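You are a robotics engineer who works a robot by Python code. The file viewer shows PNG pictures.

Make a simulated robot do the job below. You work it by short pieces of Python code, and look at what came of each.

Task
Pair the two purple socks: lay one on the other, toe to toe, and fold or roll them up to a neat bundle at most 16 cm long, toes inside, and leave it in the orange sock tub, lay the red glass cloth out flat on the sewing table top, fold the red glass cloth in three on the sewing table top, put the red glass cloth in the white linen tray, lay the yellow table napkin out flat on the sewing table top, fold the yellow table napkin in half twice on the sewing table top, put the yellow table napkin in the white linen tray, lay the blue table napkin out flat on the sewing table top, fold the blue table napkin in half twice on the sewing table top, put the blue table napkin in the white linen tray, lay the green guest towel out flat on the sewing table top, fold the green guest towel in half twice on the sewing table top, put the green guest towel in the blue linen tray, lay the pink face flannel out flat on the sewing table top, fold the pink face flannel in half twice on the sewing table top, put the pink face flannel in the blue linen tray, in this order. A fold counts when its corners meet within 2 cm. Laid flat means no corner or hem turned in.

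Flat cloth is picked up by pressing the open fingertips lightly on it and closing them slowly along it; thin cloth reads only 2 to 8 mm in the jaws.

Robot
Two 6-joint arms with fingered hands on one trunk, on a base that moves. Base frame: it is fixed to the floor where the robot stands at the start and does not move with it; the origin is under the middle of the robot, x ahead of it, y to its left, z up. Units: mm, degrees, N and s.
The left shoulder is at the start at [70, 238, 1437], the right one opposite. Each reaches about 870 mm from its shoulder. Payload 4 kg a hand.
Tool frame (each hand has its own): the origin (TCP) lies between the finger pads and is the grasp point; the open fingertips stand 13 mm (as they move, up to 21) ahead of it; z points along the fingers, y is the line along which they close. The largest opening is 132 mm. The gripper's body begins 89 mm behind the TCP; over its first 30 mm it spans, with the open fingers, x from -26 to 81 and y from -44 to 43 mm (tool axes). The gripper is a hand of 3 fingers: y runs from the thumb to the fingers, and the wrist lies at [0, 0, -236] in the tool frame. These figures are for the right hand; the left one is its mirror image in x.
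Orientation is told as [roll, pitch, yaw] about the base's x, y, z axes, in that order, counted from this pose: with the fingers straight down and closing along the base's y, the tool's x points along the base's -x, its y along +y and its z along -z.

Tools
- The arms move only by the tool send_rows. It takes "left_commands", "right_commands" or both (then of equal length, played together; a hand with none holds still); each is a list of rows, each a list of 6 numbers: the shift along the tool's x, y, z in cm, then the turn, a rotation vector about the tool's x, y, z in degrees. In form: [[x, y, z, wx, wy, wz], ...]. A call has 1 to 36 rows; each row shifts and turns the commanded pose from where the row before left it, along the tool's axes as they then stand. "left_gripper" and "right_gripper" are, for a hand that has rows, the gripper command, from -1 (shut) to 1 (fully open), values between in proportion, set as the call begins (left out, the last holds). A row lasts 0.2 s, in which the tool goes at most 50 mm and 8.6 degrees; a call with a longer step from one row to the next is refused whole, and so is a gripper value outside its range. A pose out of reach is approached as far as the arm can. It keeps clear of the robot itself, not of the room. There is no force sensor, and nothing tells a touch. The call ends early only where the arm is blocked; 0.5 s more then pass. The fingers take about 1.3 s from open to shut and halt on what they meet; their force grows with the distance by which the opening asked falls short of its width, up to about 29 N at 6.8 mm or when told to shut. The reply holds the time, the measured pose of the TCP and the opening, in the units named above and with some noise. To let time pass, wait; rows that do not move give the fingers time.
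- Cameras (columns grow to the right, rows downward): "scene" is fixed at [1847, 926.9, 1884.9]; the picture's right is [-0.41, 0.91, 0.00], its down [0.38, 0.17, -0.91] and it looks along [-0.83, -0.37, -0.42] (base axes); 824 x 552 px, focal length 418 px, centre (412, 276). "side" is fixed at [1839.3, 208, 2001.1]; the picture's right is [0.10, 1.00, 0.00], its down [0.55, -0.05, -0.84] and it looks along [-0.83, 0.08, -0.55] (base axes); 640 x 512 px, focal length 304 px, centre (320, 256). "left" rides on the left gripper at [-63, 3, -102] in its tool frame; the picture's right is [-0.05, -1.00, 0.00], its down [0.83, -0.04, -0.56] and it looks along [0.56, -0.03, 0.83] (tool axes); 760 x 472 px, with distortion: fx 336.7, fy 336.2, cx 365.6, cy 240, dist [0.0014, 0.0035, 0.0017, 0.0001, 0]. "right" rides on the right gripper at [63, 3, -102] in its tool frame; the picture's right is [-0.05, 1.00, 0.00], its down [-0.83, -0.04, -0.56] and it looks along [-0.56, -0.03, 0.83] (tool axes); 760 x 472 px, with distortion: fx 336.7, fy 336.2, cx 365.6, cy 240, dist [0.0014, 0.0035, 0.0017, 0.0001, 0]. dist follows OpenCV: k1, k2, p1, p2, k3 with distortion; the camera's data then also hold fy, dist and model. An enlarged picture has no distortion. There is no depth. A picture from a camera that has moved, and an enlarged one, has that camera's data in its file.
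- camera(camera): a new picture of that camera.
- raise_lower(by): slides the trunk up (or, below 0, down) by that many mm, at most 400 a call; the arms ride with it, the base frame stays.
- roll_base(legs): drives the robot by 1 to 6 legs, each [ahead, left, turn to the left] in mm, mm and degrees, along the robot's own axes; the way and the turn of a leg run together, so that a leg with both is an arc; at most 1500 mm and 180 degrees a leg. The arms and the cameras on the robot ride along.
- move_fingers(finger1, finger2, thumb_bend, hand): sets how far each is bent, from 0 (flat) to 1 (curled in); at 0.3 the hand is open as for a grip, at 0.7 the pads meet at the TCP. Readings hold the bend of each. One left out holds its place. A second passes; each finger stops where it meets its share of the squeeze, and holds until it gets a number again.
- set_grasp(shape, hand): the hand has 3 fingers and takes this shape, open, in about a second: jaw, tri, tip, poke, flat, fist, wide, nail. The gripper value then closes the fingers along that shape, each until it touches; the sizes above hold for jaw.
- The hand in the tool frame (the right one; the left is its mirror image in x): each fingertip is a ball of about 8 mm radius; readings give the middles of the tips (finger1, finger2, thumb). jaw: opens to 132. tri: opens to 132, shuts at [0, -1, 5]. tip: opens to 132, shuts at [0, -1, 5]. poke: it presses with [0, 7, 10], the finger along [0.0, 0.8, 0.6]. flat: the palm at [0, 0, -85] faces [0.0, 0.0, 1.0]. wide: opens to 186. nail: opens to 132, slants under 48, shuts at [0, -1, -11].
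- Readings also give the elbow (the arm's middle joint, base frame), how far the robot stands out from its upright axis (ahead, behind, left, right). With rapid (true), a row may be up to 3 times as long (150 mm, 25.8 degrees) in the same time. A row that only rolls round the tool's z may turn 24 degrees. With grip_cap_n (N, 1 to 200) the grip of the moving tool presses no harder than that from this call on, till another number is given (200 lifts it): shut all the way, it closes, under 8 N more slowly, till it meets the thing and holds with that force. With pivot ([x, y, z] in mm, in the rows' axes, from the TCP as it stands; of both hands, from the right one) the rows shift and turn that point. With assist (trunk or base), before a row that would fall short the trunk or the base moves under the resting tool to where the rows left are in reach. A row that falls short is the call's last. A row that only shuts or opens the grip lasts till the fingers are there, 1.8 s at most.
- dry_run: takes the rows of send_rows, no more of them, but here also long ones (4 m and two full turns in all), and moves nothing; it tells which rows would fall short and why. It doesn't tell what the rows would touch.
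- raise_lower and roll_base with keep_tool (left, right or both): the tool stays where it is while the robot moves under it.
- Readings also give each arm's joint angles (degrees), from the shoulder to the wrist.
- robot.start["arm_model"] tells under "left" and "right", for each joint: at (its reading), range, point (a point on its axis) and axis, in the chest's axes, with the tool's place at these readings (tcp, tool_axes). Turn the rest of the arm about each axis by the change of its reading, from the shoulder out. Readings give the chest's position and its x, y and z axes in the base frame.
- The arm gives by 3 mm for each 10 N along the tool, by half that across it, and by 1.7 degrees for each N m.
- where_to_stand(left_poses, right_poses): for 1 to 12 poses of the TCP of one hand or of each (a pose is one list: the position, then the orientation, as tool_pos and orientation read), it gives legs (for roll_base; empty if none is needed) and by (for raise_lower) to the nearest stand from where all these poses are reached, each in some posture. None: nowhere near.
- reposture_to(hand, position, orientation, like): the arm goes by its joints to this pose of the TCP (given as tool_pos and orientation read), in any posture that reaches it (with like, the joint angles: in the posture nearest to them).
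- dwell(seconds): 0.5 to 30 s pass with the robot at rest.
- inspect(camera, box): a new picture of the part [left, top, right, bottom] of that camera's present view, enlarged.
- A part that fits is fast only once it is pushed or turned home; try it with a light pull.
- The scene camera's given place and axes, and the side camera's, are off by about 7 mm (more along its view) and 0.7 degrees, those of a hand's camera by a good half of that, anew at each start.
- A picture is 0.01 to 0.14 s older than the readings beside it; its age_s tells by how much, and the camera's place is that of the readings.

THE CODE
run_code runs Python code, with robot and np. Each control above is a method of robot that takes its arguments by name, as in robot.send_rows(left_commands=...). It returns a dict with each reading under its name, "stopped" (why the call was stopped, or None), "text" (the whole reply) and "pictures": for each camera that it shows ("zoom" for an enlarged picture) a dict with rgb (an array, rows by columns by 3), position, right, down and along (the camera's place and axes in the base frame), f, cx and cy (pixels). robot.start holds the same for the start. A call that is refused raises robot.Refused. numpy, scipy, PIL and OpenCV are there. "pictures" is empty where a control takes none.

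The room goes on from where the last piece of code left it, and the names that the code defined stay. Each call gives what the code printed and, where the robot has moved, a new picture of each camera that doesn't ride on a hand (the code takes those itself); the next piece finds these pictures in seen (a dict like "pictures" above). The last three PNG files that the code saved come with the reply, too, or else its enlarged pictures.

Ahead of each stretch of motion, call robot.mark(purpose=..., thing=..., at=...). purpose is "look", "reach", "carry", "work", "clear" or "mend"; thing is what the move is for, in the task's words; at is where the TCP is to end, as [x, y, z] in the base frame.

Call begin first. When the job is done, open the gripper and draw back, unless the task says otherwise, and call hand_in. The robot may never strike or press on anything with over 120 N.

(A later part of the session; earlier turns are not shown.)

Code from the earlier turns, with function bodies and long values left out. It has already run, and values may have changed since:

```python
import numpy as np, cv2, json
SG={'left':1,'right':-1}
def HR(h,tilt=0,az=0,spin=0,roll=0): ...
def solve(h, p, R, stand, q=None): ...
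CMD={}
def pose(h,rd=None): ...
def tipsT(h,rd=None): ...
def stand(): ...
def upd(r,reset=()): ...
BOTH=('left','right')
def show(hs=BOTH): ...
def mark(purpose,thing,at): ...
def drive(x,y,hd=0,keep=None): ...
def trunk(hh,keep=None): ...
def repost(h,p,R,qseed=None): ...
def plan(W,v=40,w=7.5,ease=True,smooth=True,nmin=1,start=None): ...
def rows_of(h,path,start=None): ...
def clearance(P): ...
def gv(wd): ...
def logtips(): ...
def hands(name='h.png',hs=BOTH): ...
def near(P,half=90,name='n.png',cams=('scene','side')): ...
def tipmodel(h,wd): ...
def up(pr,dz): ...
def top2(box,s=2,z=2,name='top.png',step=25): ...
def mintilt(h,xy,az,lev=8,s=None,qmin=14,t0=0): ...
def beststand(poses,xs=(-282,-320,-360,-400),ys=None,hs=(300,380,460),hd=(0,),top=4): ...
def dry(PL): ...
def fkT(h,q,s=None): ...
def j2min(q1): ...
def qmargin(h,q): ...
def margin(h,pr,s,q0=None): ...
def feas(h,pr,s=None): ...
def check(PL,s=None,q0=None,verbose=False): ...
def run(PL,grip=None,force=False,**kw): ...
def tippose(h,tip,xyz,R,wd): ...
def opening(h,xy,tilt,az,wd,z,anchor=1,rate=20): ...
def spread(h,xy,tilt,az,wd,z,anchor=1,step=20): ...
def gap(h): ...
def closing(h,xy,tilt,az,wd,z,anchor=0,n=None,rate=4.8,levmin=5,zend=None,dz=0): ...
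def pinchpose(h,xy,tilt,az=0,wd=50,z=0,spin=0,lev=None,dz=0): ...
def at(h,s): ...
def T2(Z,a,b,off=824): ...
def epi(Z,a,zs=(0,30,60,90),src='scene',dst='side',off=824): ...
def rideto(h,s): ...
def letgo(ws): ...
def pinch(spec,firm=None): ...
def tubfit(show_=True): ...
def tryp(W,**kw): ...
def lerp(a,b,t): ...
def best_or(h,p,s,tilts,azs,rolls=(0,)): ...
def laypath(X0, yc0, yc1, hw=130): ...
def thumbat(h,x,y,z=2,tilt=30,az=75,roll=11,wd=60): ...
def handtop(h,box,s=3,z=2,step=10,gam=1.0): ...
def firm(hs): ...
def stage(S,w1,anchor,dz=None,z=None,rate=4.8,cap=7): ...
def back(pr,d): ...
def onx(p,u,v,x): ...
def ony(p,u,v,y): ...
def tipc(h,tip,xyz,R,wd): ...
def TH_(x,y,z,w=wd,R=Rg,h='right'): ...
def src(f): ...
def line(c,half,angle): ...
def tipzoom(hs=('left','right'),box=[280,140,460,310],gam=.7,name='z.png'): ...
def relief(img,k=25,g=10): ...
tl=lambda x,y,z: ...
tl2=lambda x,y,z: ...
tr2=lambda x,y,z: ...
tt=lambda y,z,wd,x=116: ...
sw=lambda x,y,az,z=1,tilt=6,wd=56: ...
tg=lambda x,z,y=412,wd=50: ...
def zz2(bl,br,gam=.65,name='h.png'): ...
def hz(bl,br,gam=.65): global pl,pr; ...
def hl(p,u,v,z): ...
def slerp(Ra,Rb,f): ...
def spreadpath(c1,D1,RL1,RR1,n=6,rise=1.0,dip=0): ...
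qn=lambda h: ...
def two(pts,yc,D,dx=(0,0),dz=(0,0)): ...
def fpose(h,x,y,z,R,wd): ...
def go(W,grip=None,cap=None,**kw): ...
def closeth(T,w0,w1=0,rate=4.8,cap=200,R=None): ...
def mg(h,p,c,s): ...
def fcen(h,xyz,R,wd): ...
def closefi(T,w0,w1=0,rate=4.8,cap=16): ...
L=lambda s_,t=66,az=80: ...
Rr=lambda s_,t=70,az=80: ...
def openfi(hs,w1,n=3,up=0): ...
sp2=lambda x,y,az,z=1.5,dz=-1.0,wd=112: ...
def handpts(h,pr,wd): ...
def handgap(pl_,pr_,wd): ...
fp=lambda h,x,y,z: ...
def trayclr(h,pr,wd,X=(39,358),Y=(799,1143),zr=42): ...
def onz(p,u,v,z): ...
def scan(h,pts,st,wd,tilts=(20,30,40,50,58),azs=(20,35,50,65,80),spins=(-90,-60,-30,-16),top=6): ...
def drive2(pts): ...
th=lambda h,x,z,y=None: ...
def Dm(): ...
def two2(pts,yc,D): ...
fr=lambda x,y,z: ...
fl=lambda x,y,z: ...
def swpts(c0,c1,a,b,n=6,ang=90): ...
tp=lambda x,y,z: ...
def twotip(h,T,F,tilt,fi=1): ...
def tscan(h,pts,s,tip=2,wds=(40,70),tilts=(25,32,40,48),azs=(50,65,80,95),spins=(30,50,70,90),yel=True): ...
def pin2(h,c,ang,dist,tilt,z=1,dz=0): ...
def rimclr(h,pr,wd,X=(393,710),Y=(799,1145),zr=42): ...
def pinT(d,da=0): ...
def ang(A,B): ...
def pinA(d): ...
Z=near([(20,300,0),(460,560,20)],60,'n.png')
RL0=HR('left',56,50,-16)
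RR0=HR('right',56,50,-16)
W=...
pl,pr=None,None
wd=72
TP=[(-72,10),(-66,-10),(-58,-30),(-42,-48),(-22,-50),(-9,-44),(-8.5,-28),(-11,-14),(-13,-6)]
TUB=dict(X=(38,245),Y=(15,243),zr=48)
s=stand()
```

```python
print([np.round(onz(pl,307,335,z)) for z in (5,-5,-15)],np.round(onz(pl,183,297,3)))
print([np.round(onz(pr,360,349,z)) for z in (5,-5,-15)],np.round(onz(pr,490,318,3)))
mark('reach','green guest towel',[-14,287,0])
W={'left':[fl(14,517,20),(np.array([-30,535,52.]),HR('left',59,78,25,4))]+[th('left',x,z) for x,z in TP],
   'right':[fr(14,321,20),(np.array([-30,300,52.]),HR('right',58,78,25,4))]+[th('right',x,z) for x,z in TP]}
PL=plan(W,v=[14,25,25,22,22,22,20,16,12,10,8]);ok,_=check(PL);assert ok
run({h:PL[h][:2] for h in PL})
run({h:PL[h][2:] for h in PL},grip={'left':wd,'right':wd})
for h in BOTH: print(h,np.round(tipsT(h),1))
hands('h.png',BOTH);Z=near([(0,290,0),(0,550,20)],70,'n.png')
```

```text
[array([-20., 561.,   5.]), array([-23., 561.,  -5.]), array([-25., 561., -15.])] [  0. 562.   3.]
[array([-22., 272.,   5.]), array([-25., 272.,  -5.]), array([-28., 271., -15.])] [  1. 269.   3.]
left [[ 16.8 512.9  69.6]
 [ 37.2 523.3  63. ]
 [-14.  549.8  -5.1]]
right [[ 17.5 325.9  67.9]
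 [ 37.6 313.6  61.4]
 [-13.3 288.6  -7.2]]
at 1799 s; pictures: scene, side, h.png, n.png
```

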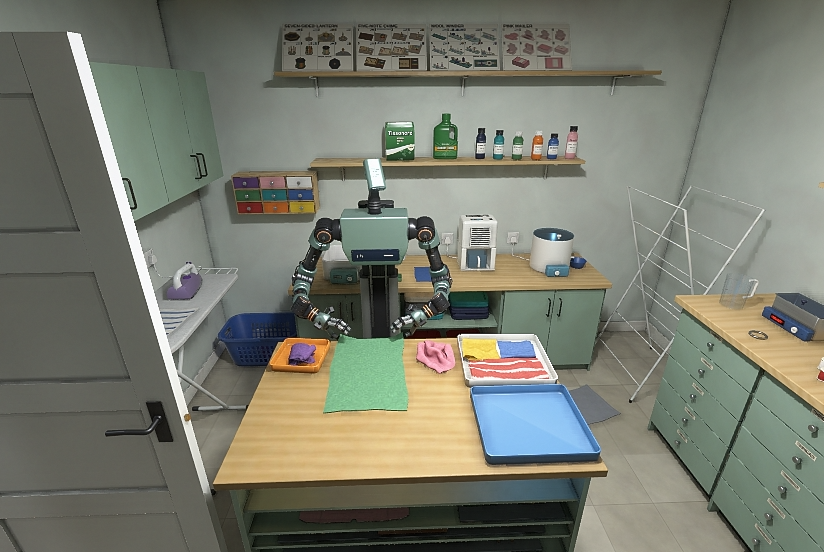

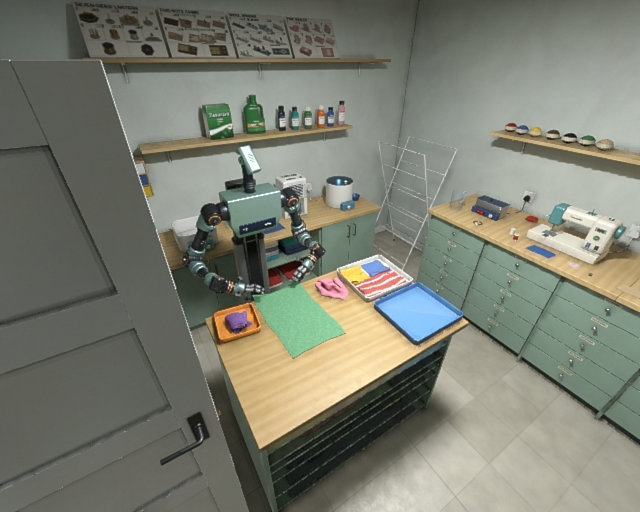

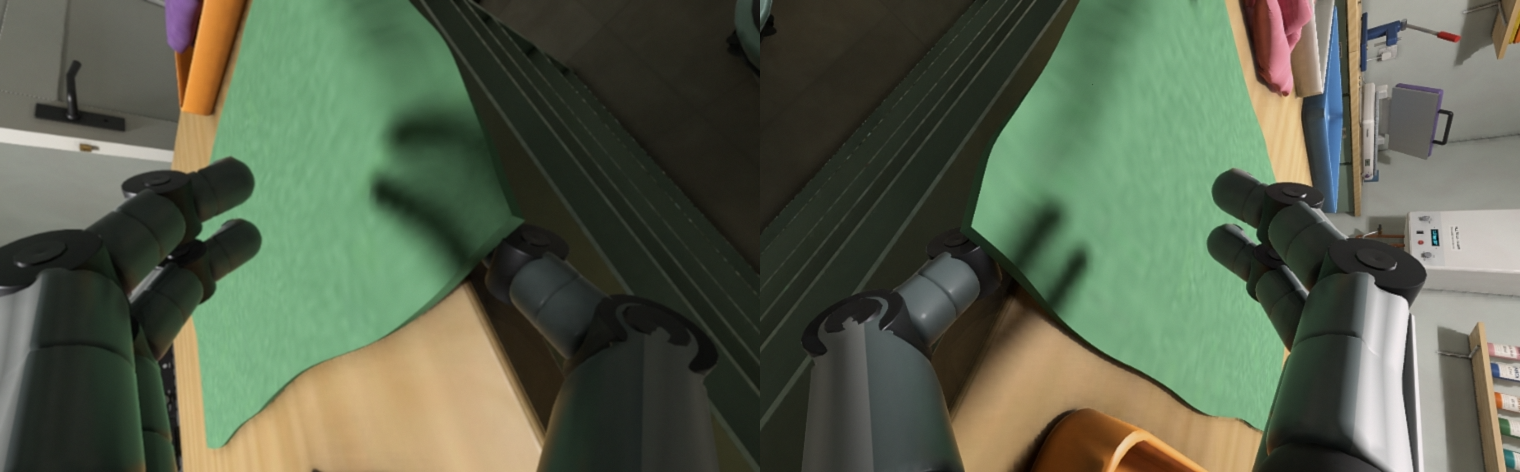

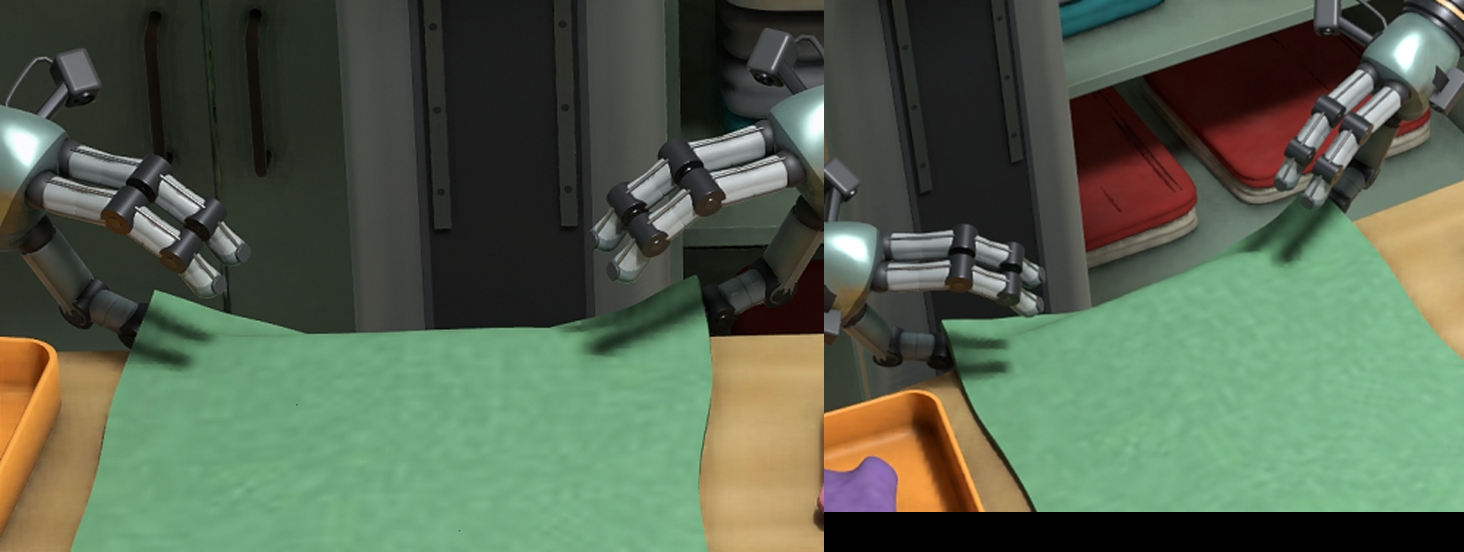

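```python
Y={'left':543,'right':288}
go({h:[th(h,-13.5,-5)] for h in BOTH},v=8)
closeth({h:[-14,Y[h],-4] for h in BOTH},wd,cap=16)
D=CMD['left'][0][1]-CMD['right'][0][1];yc=(CMD['left'][0][1]+CMD['right'][0][1])/2
print(D,yc,{h:np.round(CMD[h][0],1) for h in BOTH})
mark('work','green guest towel',[-60,290,70])
go(two([(-12,36,(60,76,56,8))],yc,D),v=14)
print({h:gap(h) for h in BOTH},Dm())
hands('h.png',BOTH);Z=near([(0,290,0),(0,550,40)],70,'n.png')
```

```text
{'left': array([14.8, 18.3]), 'right': array([12. , 20.2])}
256.96953059825273 415.5 {'left': array([-12. , 544. ,   3.8]), 'right': array([-12. , 287. ,   3.8])}
{'left': array([14.8, 15.7]), 'right': array([12. , 15.8])} 256.24272836649016
at 1805 s; pictures: scene, side, h.png, n.png
```

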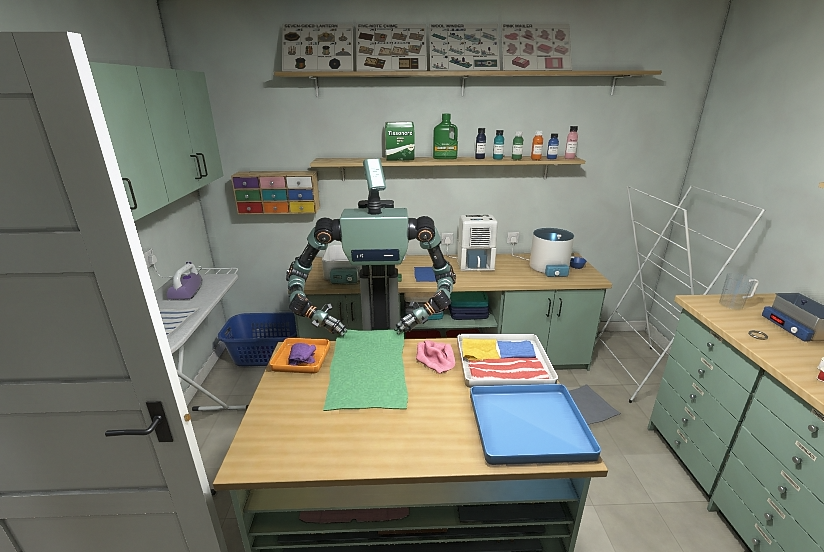

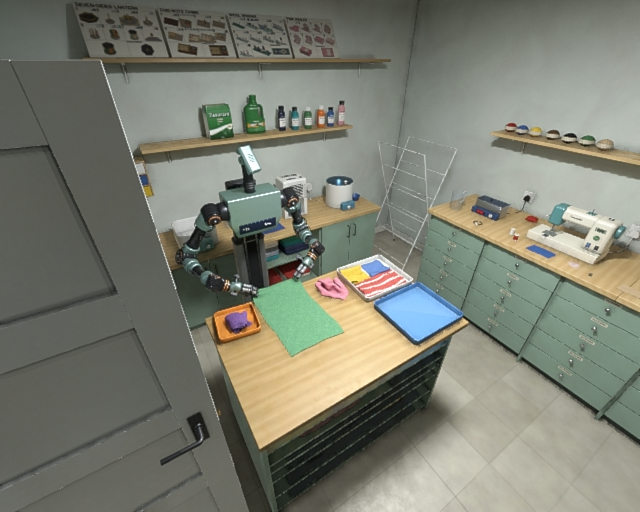

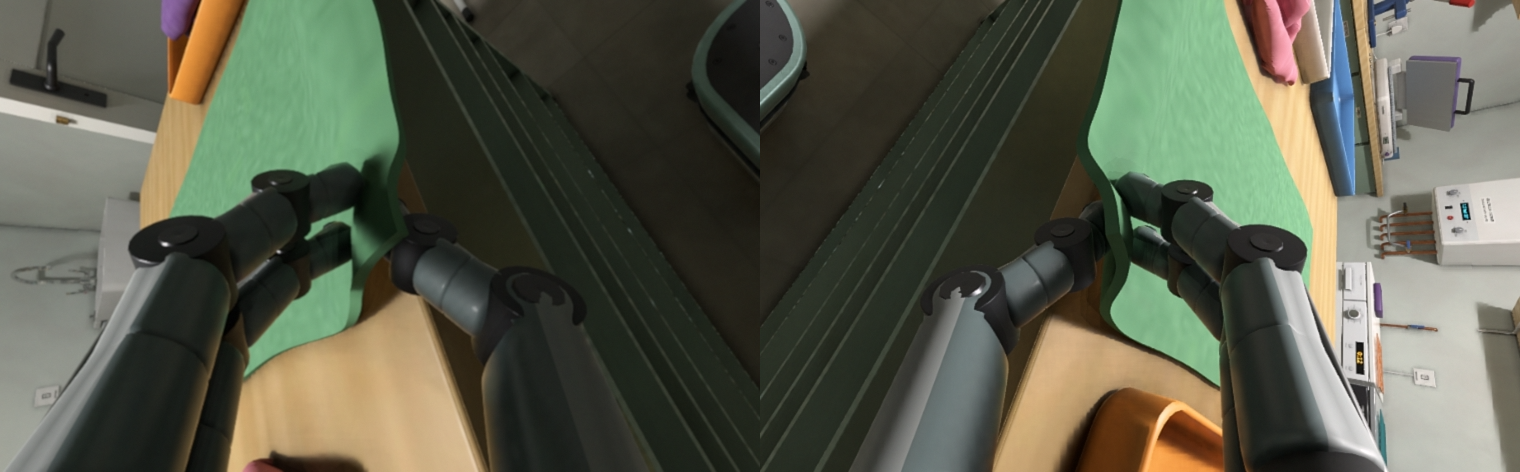

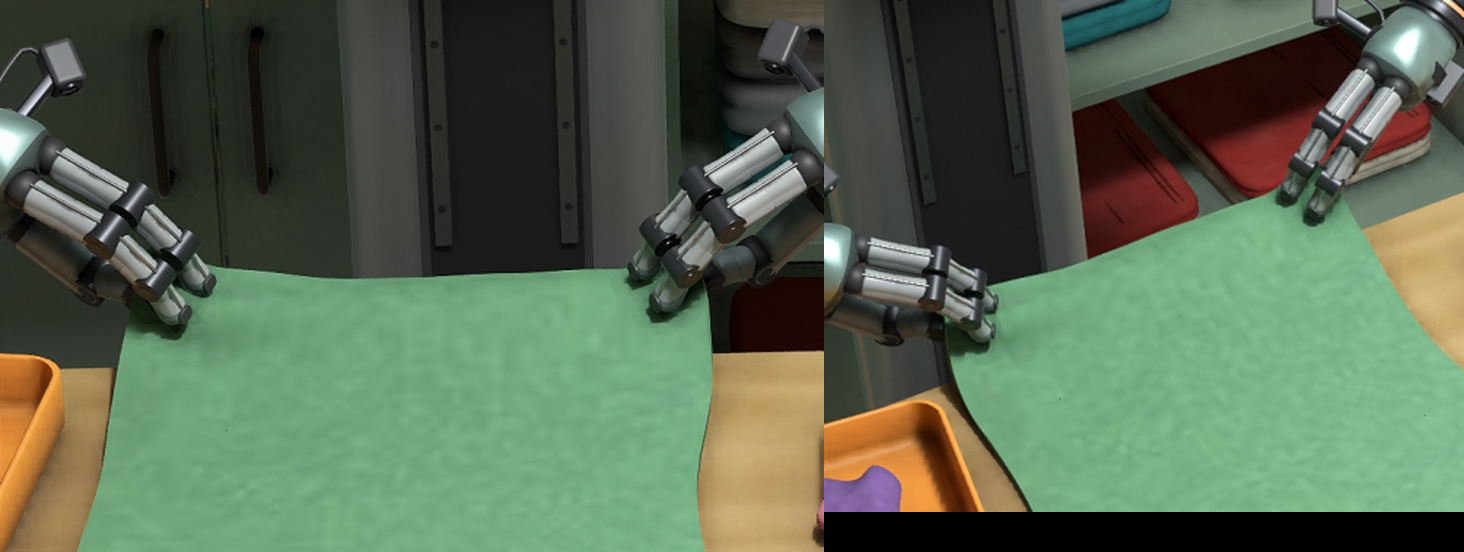

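```python
s2=(-322,425,0,417)
for x,z,c in ((50,165,(62,76,25,8)),(130,185,(64,76,0,6)),(220,165,(66,76,-30,4)),(300,105,(66,74,-58,2)),(340,55,(66,72,-72,0)),(350,30,(68,70,-80,0)),(350,30,(68,60,-80,0)),(350,30,(72,80,-80,0))):
    print((x,z),mg('left',(x,547,z),c,s2),mg('right',(x,290,z),c,s2),np.round(handpts('right',(np.array([x,290,z]),HR('right',*c)),0)[:,2].min()-9))
print([mg(h,(-15,y,165),(62,78,25,8),stand()) for h,y in (('left',547),('right',290))])
mark('work','green guest towel',[350,290,30])
go(two([(-22,90,(60,78,44,8)),(-15,165,(62,78,25,8))],yc+3,D),v=24)
drive(-324,425,0)
for h in BOTH: CMD[h]=pose(h)
print(np.round(stand(),1),{h:np.round(CMD[h][0]) for h in BOTH},{h:gap(h) for h in BOTH})
top2((-80,540,220,680),1.4,6,'top.png',50)
```

```text
(50, 165) 5 5 149.0
(130, 185) 13 13 164.0
(220, 165) 27 27 140.0
(300, 105) 32 31 74.0
(340, 55) 25 24 23.0
(350, 30) 18 18 -3.0
(350, 30) 18 18 -3.0
(350, 30) -11 -14 -6.0
[5, 6]
[-325.9  428.    -0.1  417.3] {'left': array([ 44., 537., 165.]), 'right': array([ 47., 283., 165.])} {'left': array([14.8, 15.7]), 'right': array([12. , 14.9])}
at 1809 s; pictures: scene, side, top.png
```

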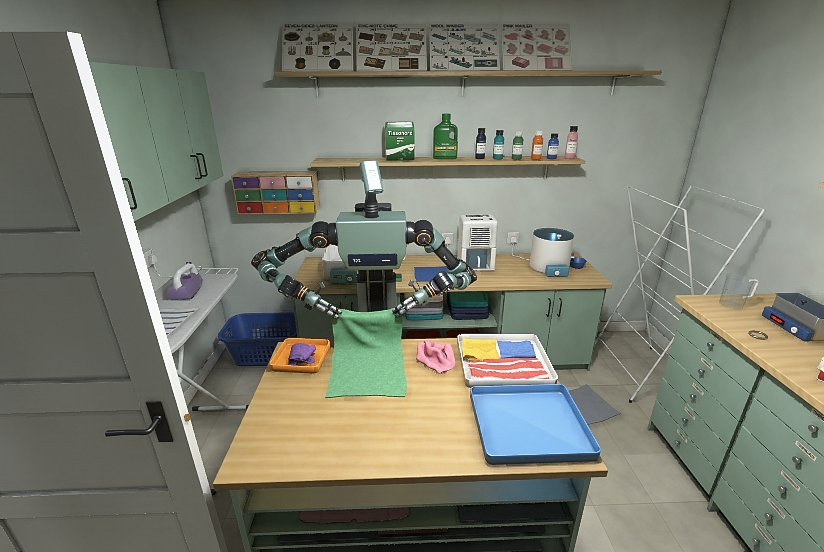

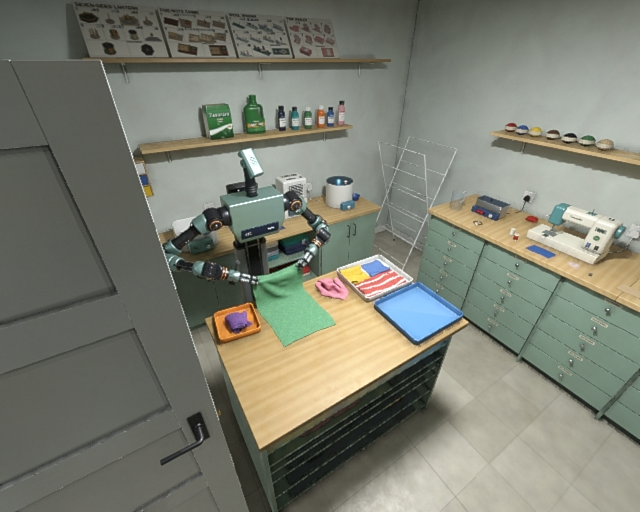

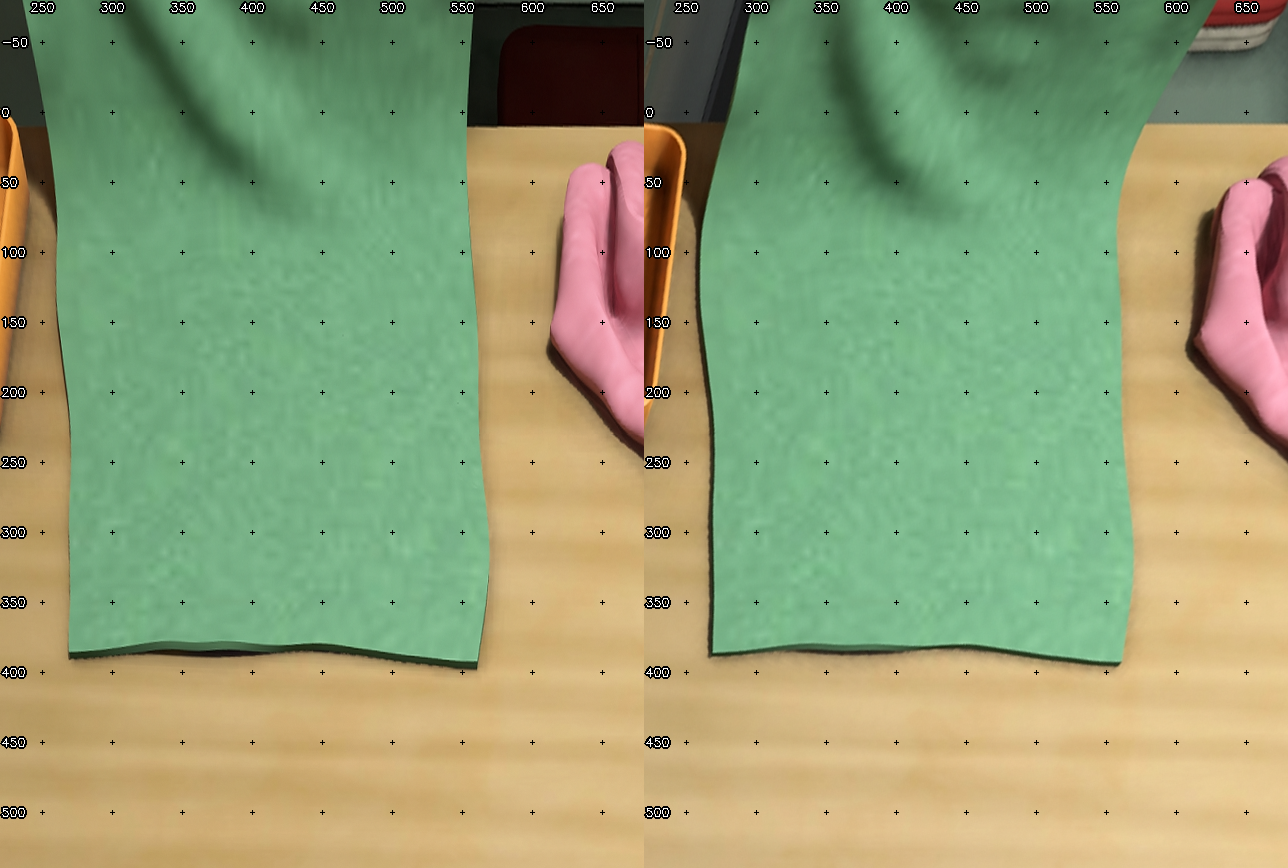

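```python
s=stand()
def lowz(h,p,c,w=0): 
    return np.round(handpts(h,(np.array(p,float),HR(h,*c)),w)[:,2].reshape(3,7).min(1)-9)
for c in ((56,76,-80,0),(56,66,-80,0),(60,70,-80,0),(60,62,-76,0),(56,62,-76,0),(52,62,-76,0),(60,70,-70,0)):
    print(c,[(mg('left',(x+5,543,30),c,s),mg('right',(x,287,30),c,s)) for x in (350,365)],lowz('right',(350,287,30),c))
for x,z,c in ((130,185,(62,76,0,6)),(220,168,(61,76,-30,4)),(300,112,(60,74,-58,2)),(338,66,(58,70,-72,0))):
    print((x,z),mg('left',(x,543,z),c,s),mg('right',(x,287,z),c,s))
```

```text
(56, 76, -80, 0) [(14, 15), (0, 3)] [ 6.  3. 26.]
(56, 66, -80, 0) [(26, 26), (22, 22)] [ 6.  3. 26.]
(60, 70, -80, 0) [(21, 21), (15, 15)] [ 5.  1. 27.]
(60, 62, -76, 0) [(28, 28), (24, 25)] [ 6.  1. 27.]
(56, 62, -76, 0) [(29, 30), (25, 26)] [ 7.  3. 26.]
(52, 62, -76, 0) [(30, 30), (26, 27)] [ 9.  4. 25.]
(60, 70, -70, 0) [(21, 21), (15, 15)] [ 8.  1. 26.]
(130, 185) 13 14
(220, 168) 25 26
(300, 112) 28 28
(338, 66) 30 29
at 1809 s; pictures: none, as the robot has not moved
```

```python
yc=415;D=257
arc=[(125,188,(62,76,0,6)),(215,172,(61,76,-30,4)),(290,120,(60,74,-58,2)),(330,72,(58,70,-72,0)),(346,46,(56,68,-78,0))]
go(two(arc,yc,D,dx=(5,0)),v=[28,28,26,20,14])
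print({h:gap(h) for h in BOTH},Dm())
top2((60,460,220,620),2,6,'top.png',25)
Z=near([(370,280,0),(370,550,40)],50,'n.png');hands('h.png',BOTH)
```

```text
{'left': array([13.9, 14.5]), 'right': array([10.7, 13.8])} 253.30360189654863
at 1814 s; pictures: scene, side, top.png, n.png, h.png
```

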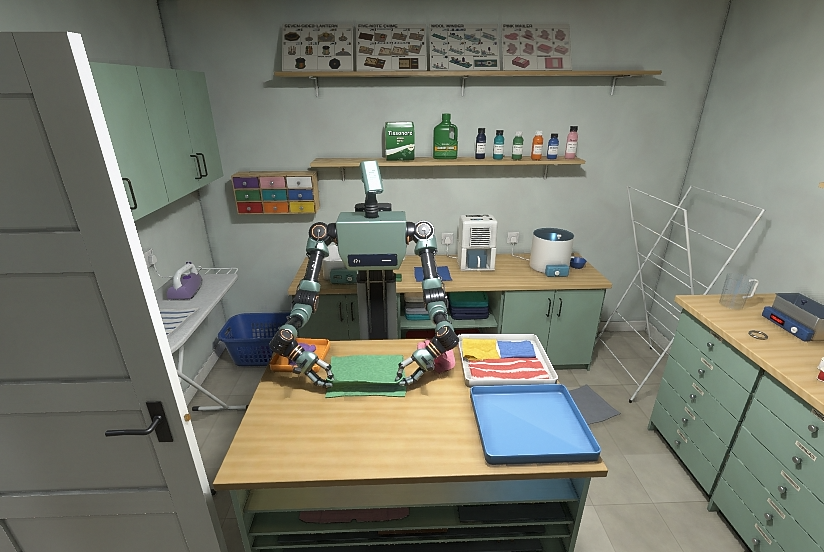

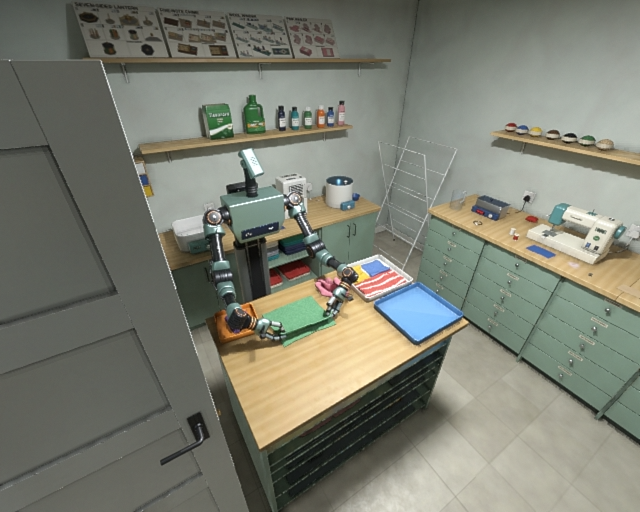

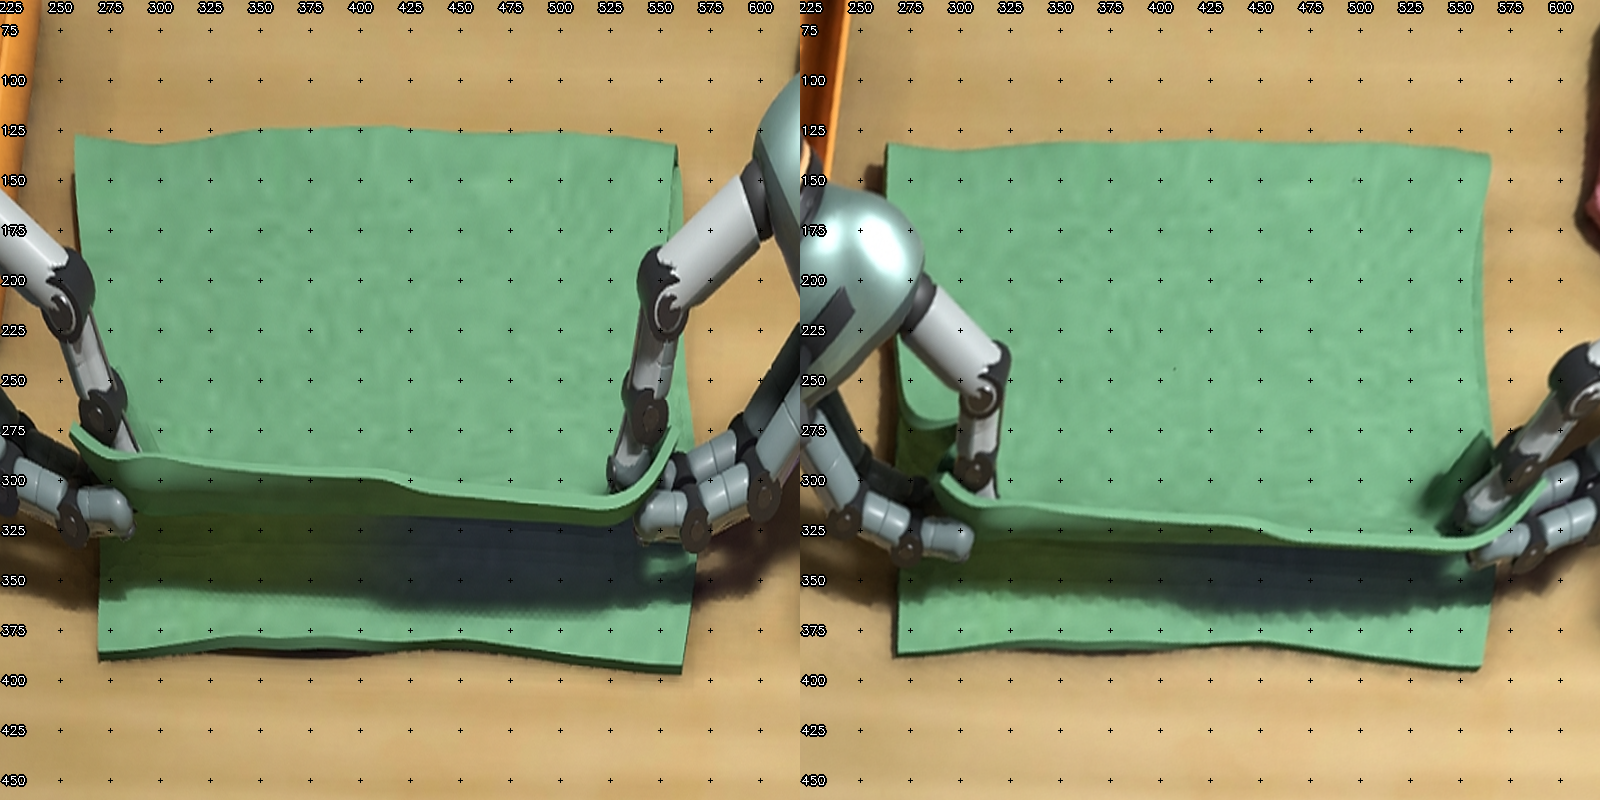

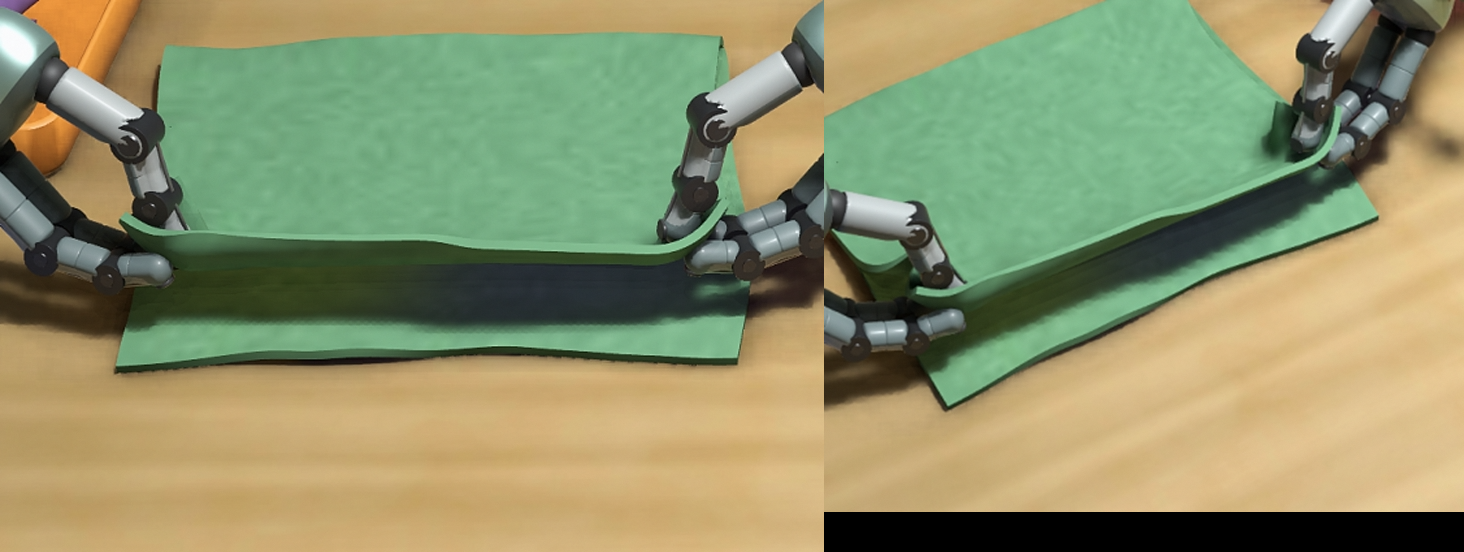

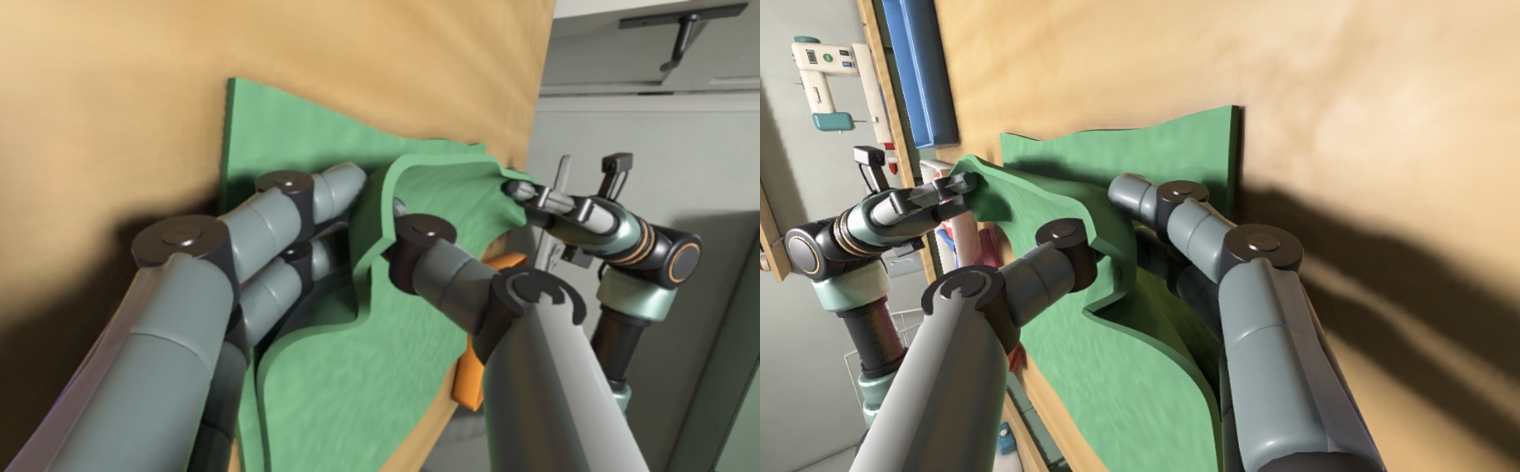

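```python
print(T2(Z,(122,217),(912,289)),T2(Z,(725,200),(1337,105)))
go(two([(354,38,(55,68,-80,0)),(358,31,(54,68,-82,0))],415.5,256,dx=(7,0)),v=8)
print({h:gap(h) for h in BOTH},Dm(),{h:np.round(pose(h)[0],1) for h in BOTH})
top2((60,460,220,620),2,6,'top.png',25)
Z=near([(370,280,0),(370,550,40)],50,'n.png');hands('h.png',BOTH)
```

```text
(array([343.7, 270.7,  59.9]), [0.6, 0.6]) (array([349.6, 556.6,  64.6]), [0.4, 0.4])
{'left': array([13.9, 14.5]), 'right': array([10.7, 13.8])} 251.87590468822424 {'left': array([362. , 542.9,  30.8]), 'right': array([357.1, 291. ,  30.4])}
at 1815 s; pictures: scene, side, top.png, n.png, h.png
```

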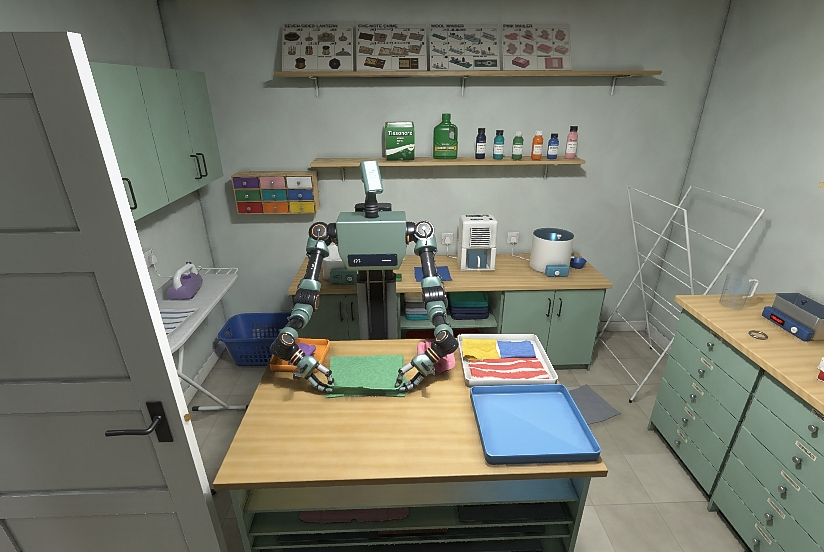

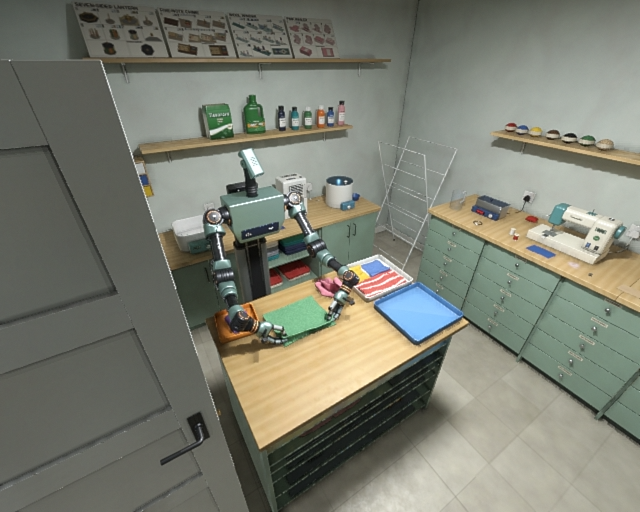

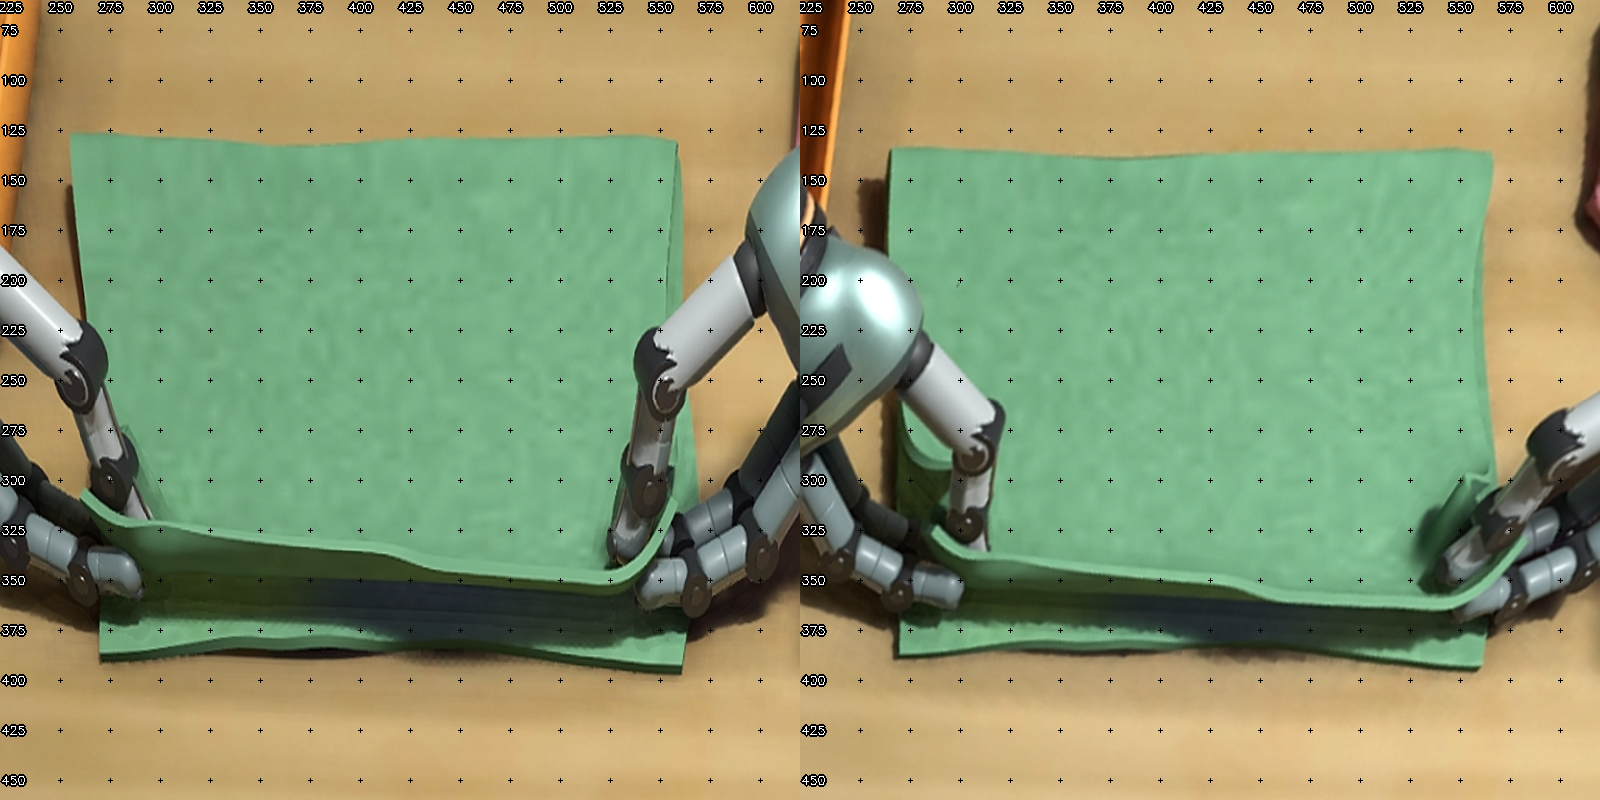

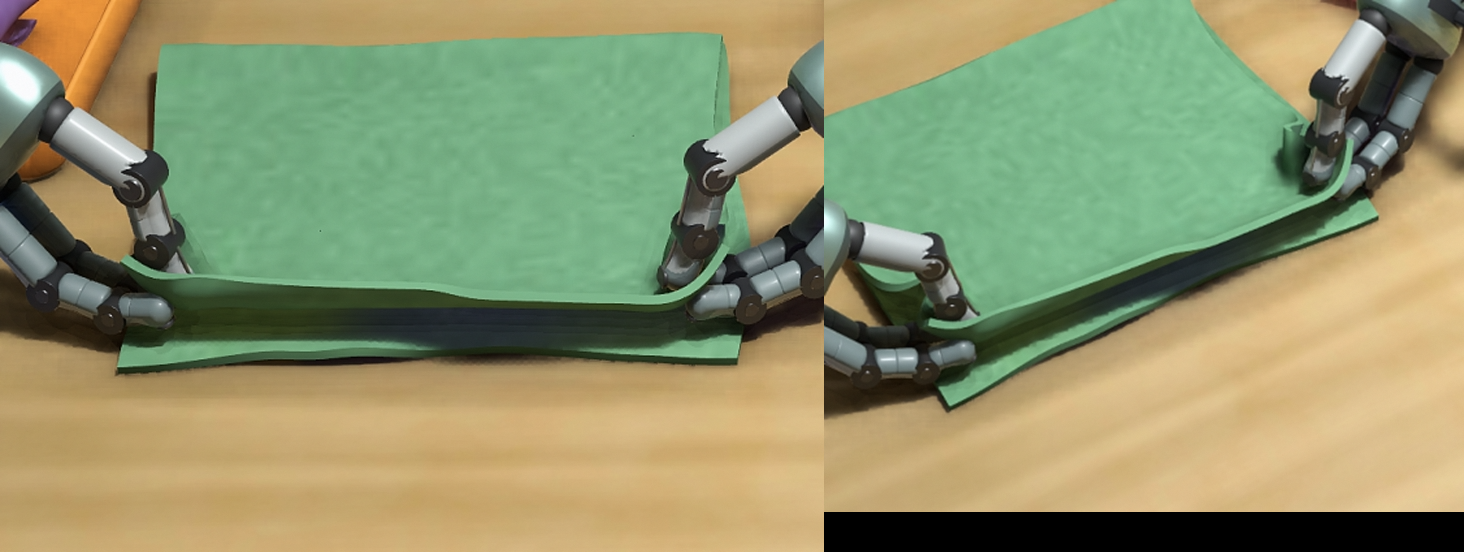

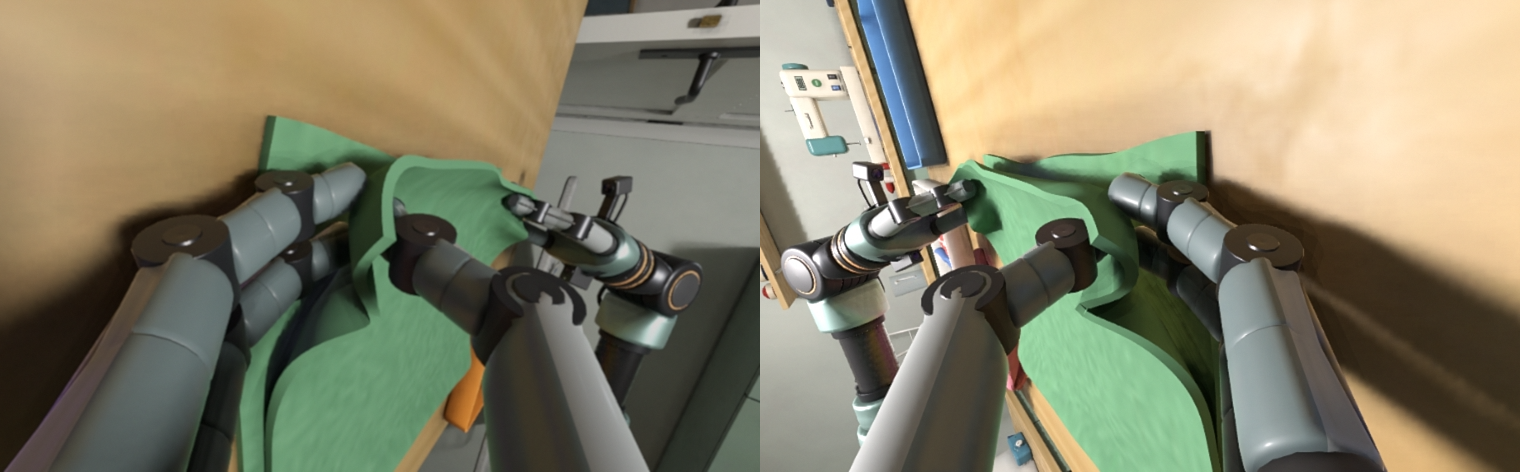

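```python
mark('clear','green guest towel',[345,225,70])
openfi(BOTH,28,up=2)
W={h:[(CMD[h][0]+[-1,SG[h]*18,1],CMD[h][1]),(CMD[h][0]+[-3,SG[h]*40,5],CMD[h][1]),(CMD[h][0]+[-10,SG[h]*56,40],HR(h,55,70,-66))] for h in BOTH}
print(SG,[rimclr('right',w,28,**TUB) for w in W['right']])
assert min(rimclr('right',w,28,**TUB)[0] for w in W['right'])>10
go(W,v=[10,14,22])
top2((60,460,220,620),2,9,'top.png',25)
Z=near([(370,280,0),(370,550,20)],50,'n.png')
```

```text
{'left': 1, 'right': -1} [(64.1, 13.0), (63.3, 17.0), (80.0, 51.2)]
at 1818 s; pictures: scene, side, top.png, n.png
```

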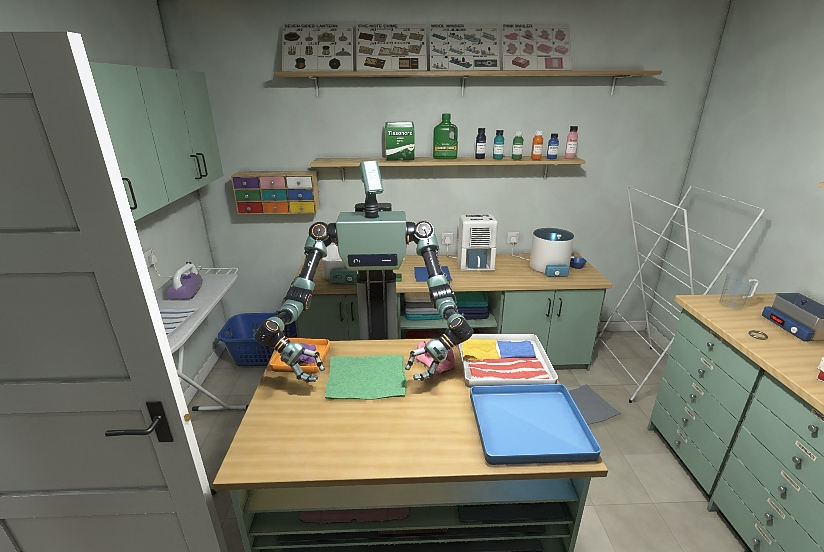

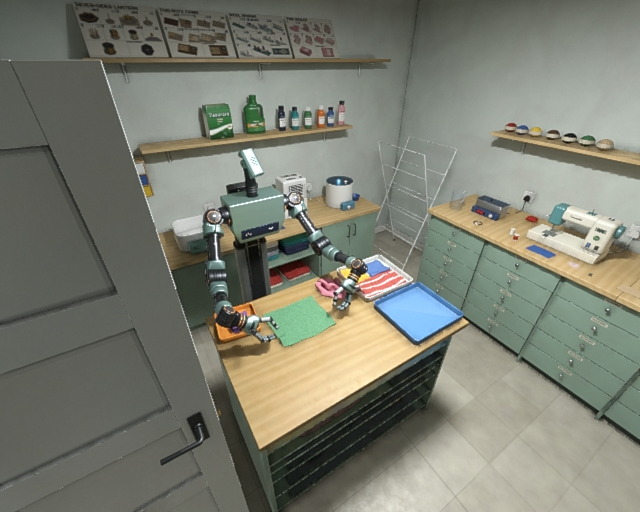

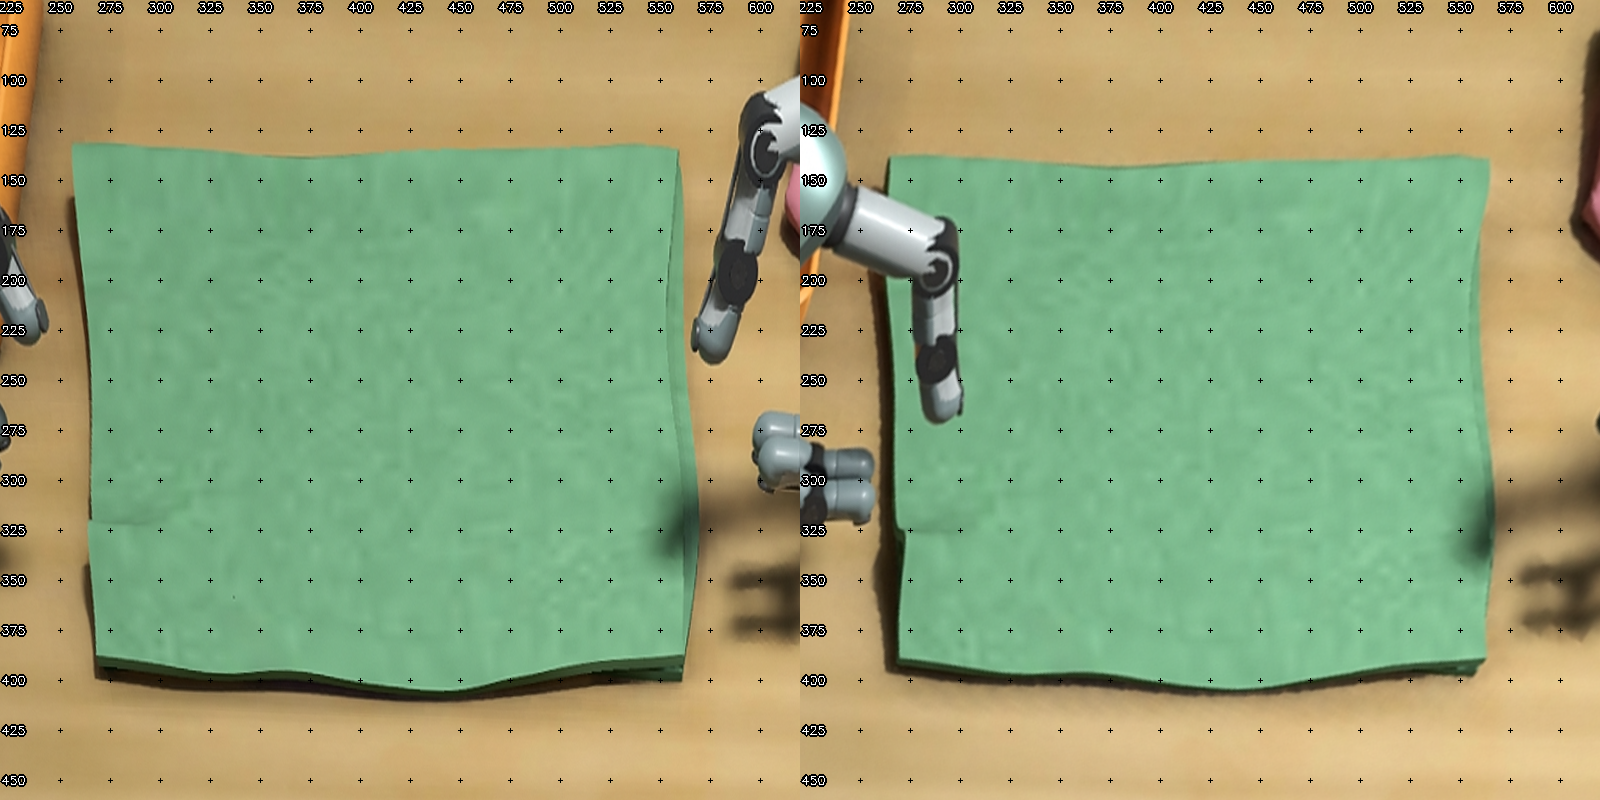

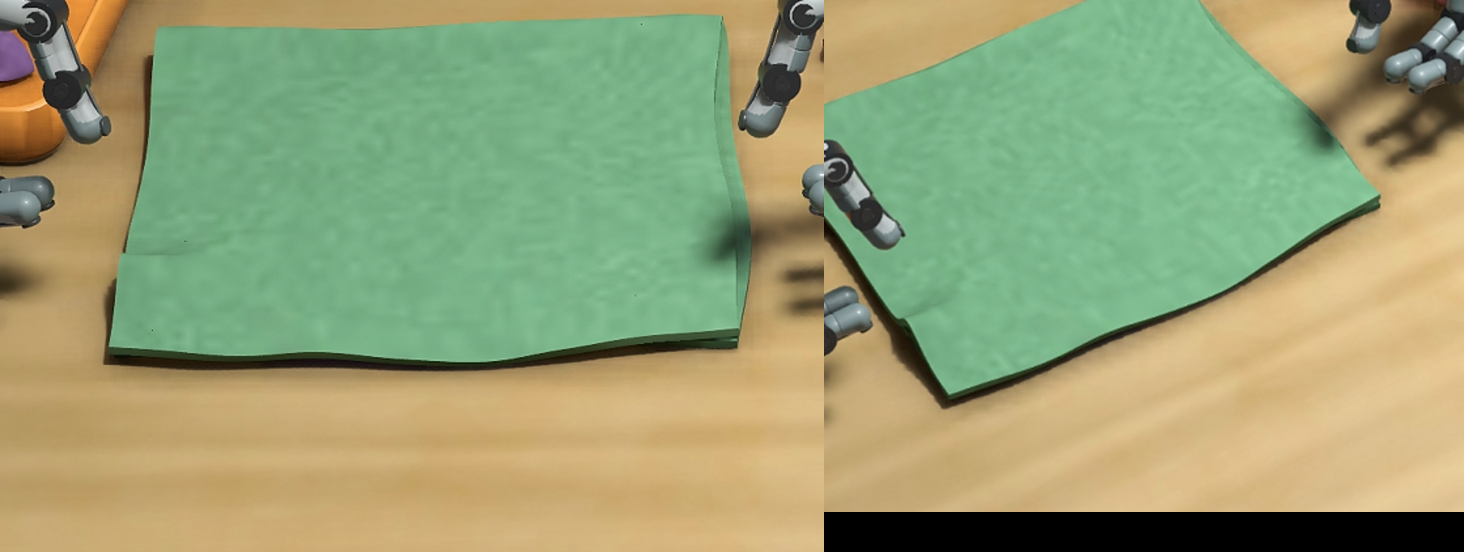

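```python
Z=near([(340,275,8)],55,'n.png');hands('h.png',BOTH)
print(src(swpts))
```

```text
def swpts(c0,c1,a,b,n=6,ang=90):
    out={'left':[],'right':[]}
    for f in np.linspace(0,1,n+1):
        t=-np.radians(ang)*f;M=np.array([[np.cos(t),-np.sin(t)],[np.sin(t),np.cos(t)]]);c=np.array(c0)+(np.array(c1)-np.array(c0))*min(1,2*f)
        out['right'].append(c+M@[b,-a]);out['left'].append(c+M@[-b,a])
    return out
at 1818 s; pictures: n.png, h.png
```

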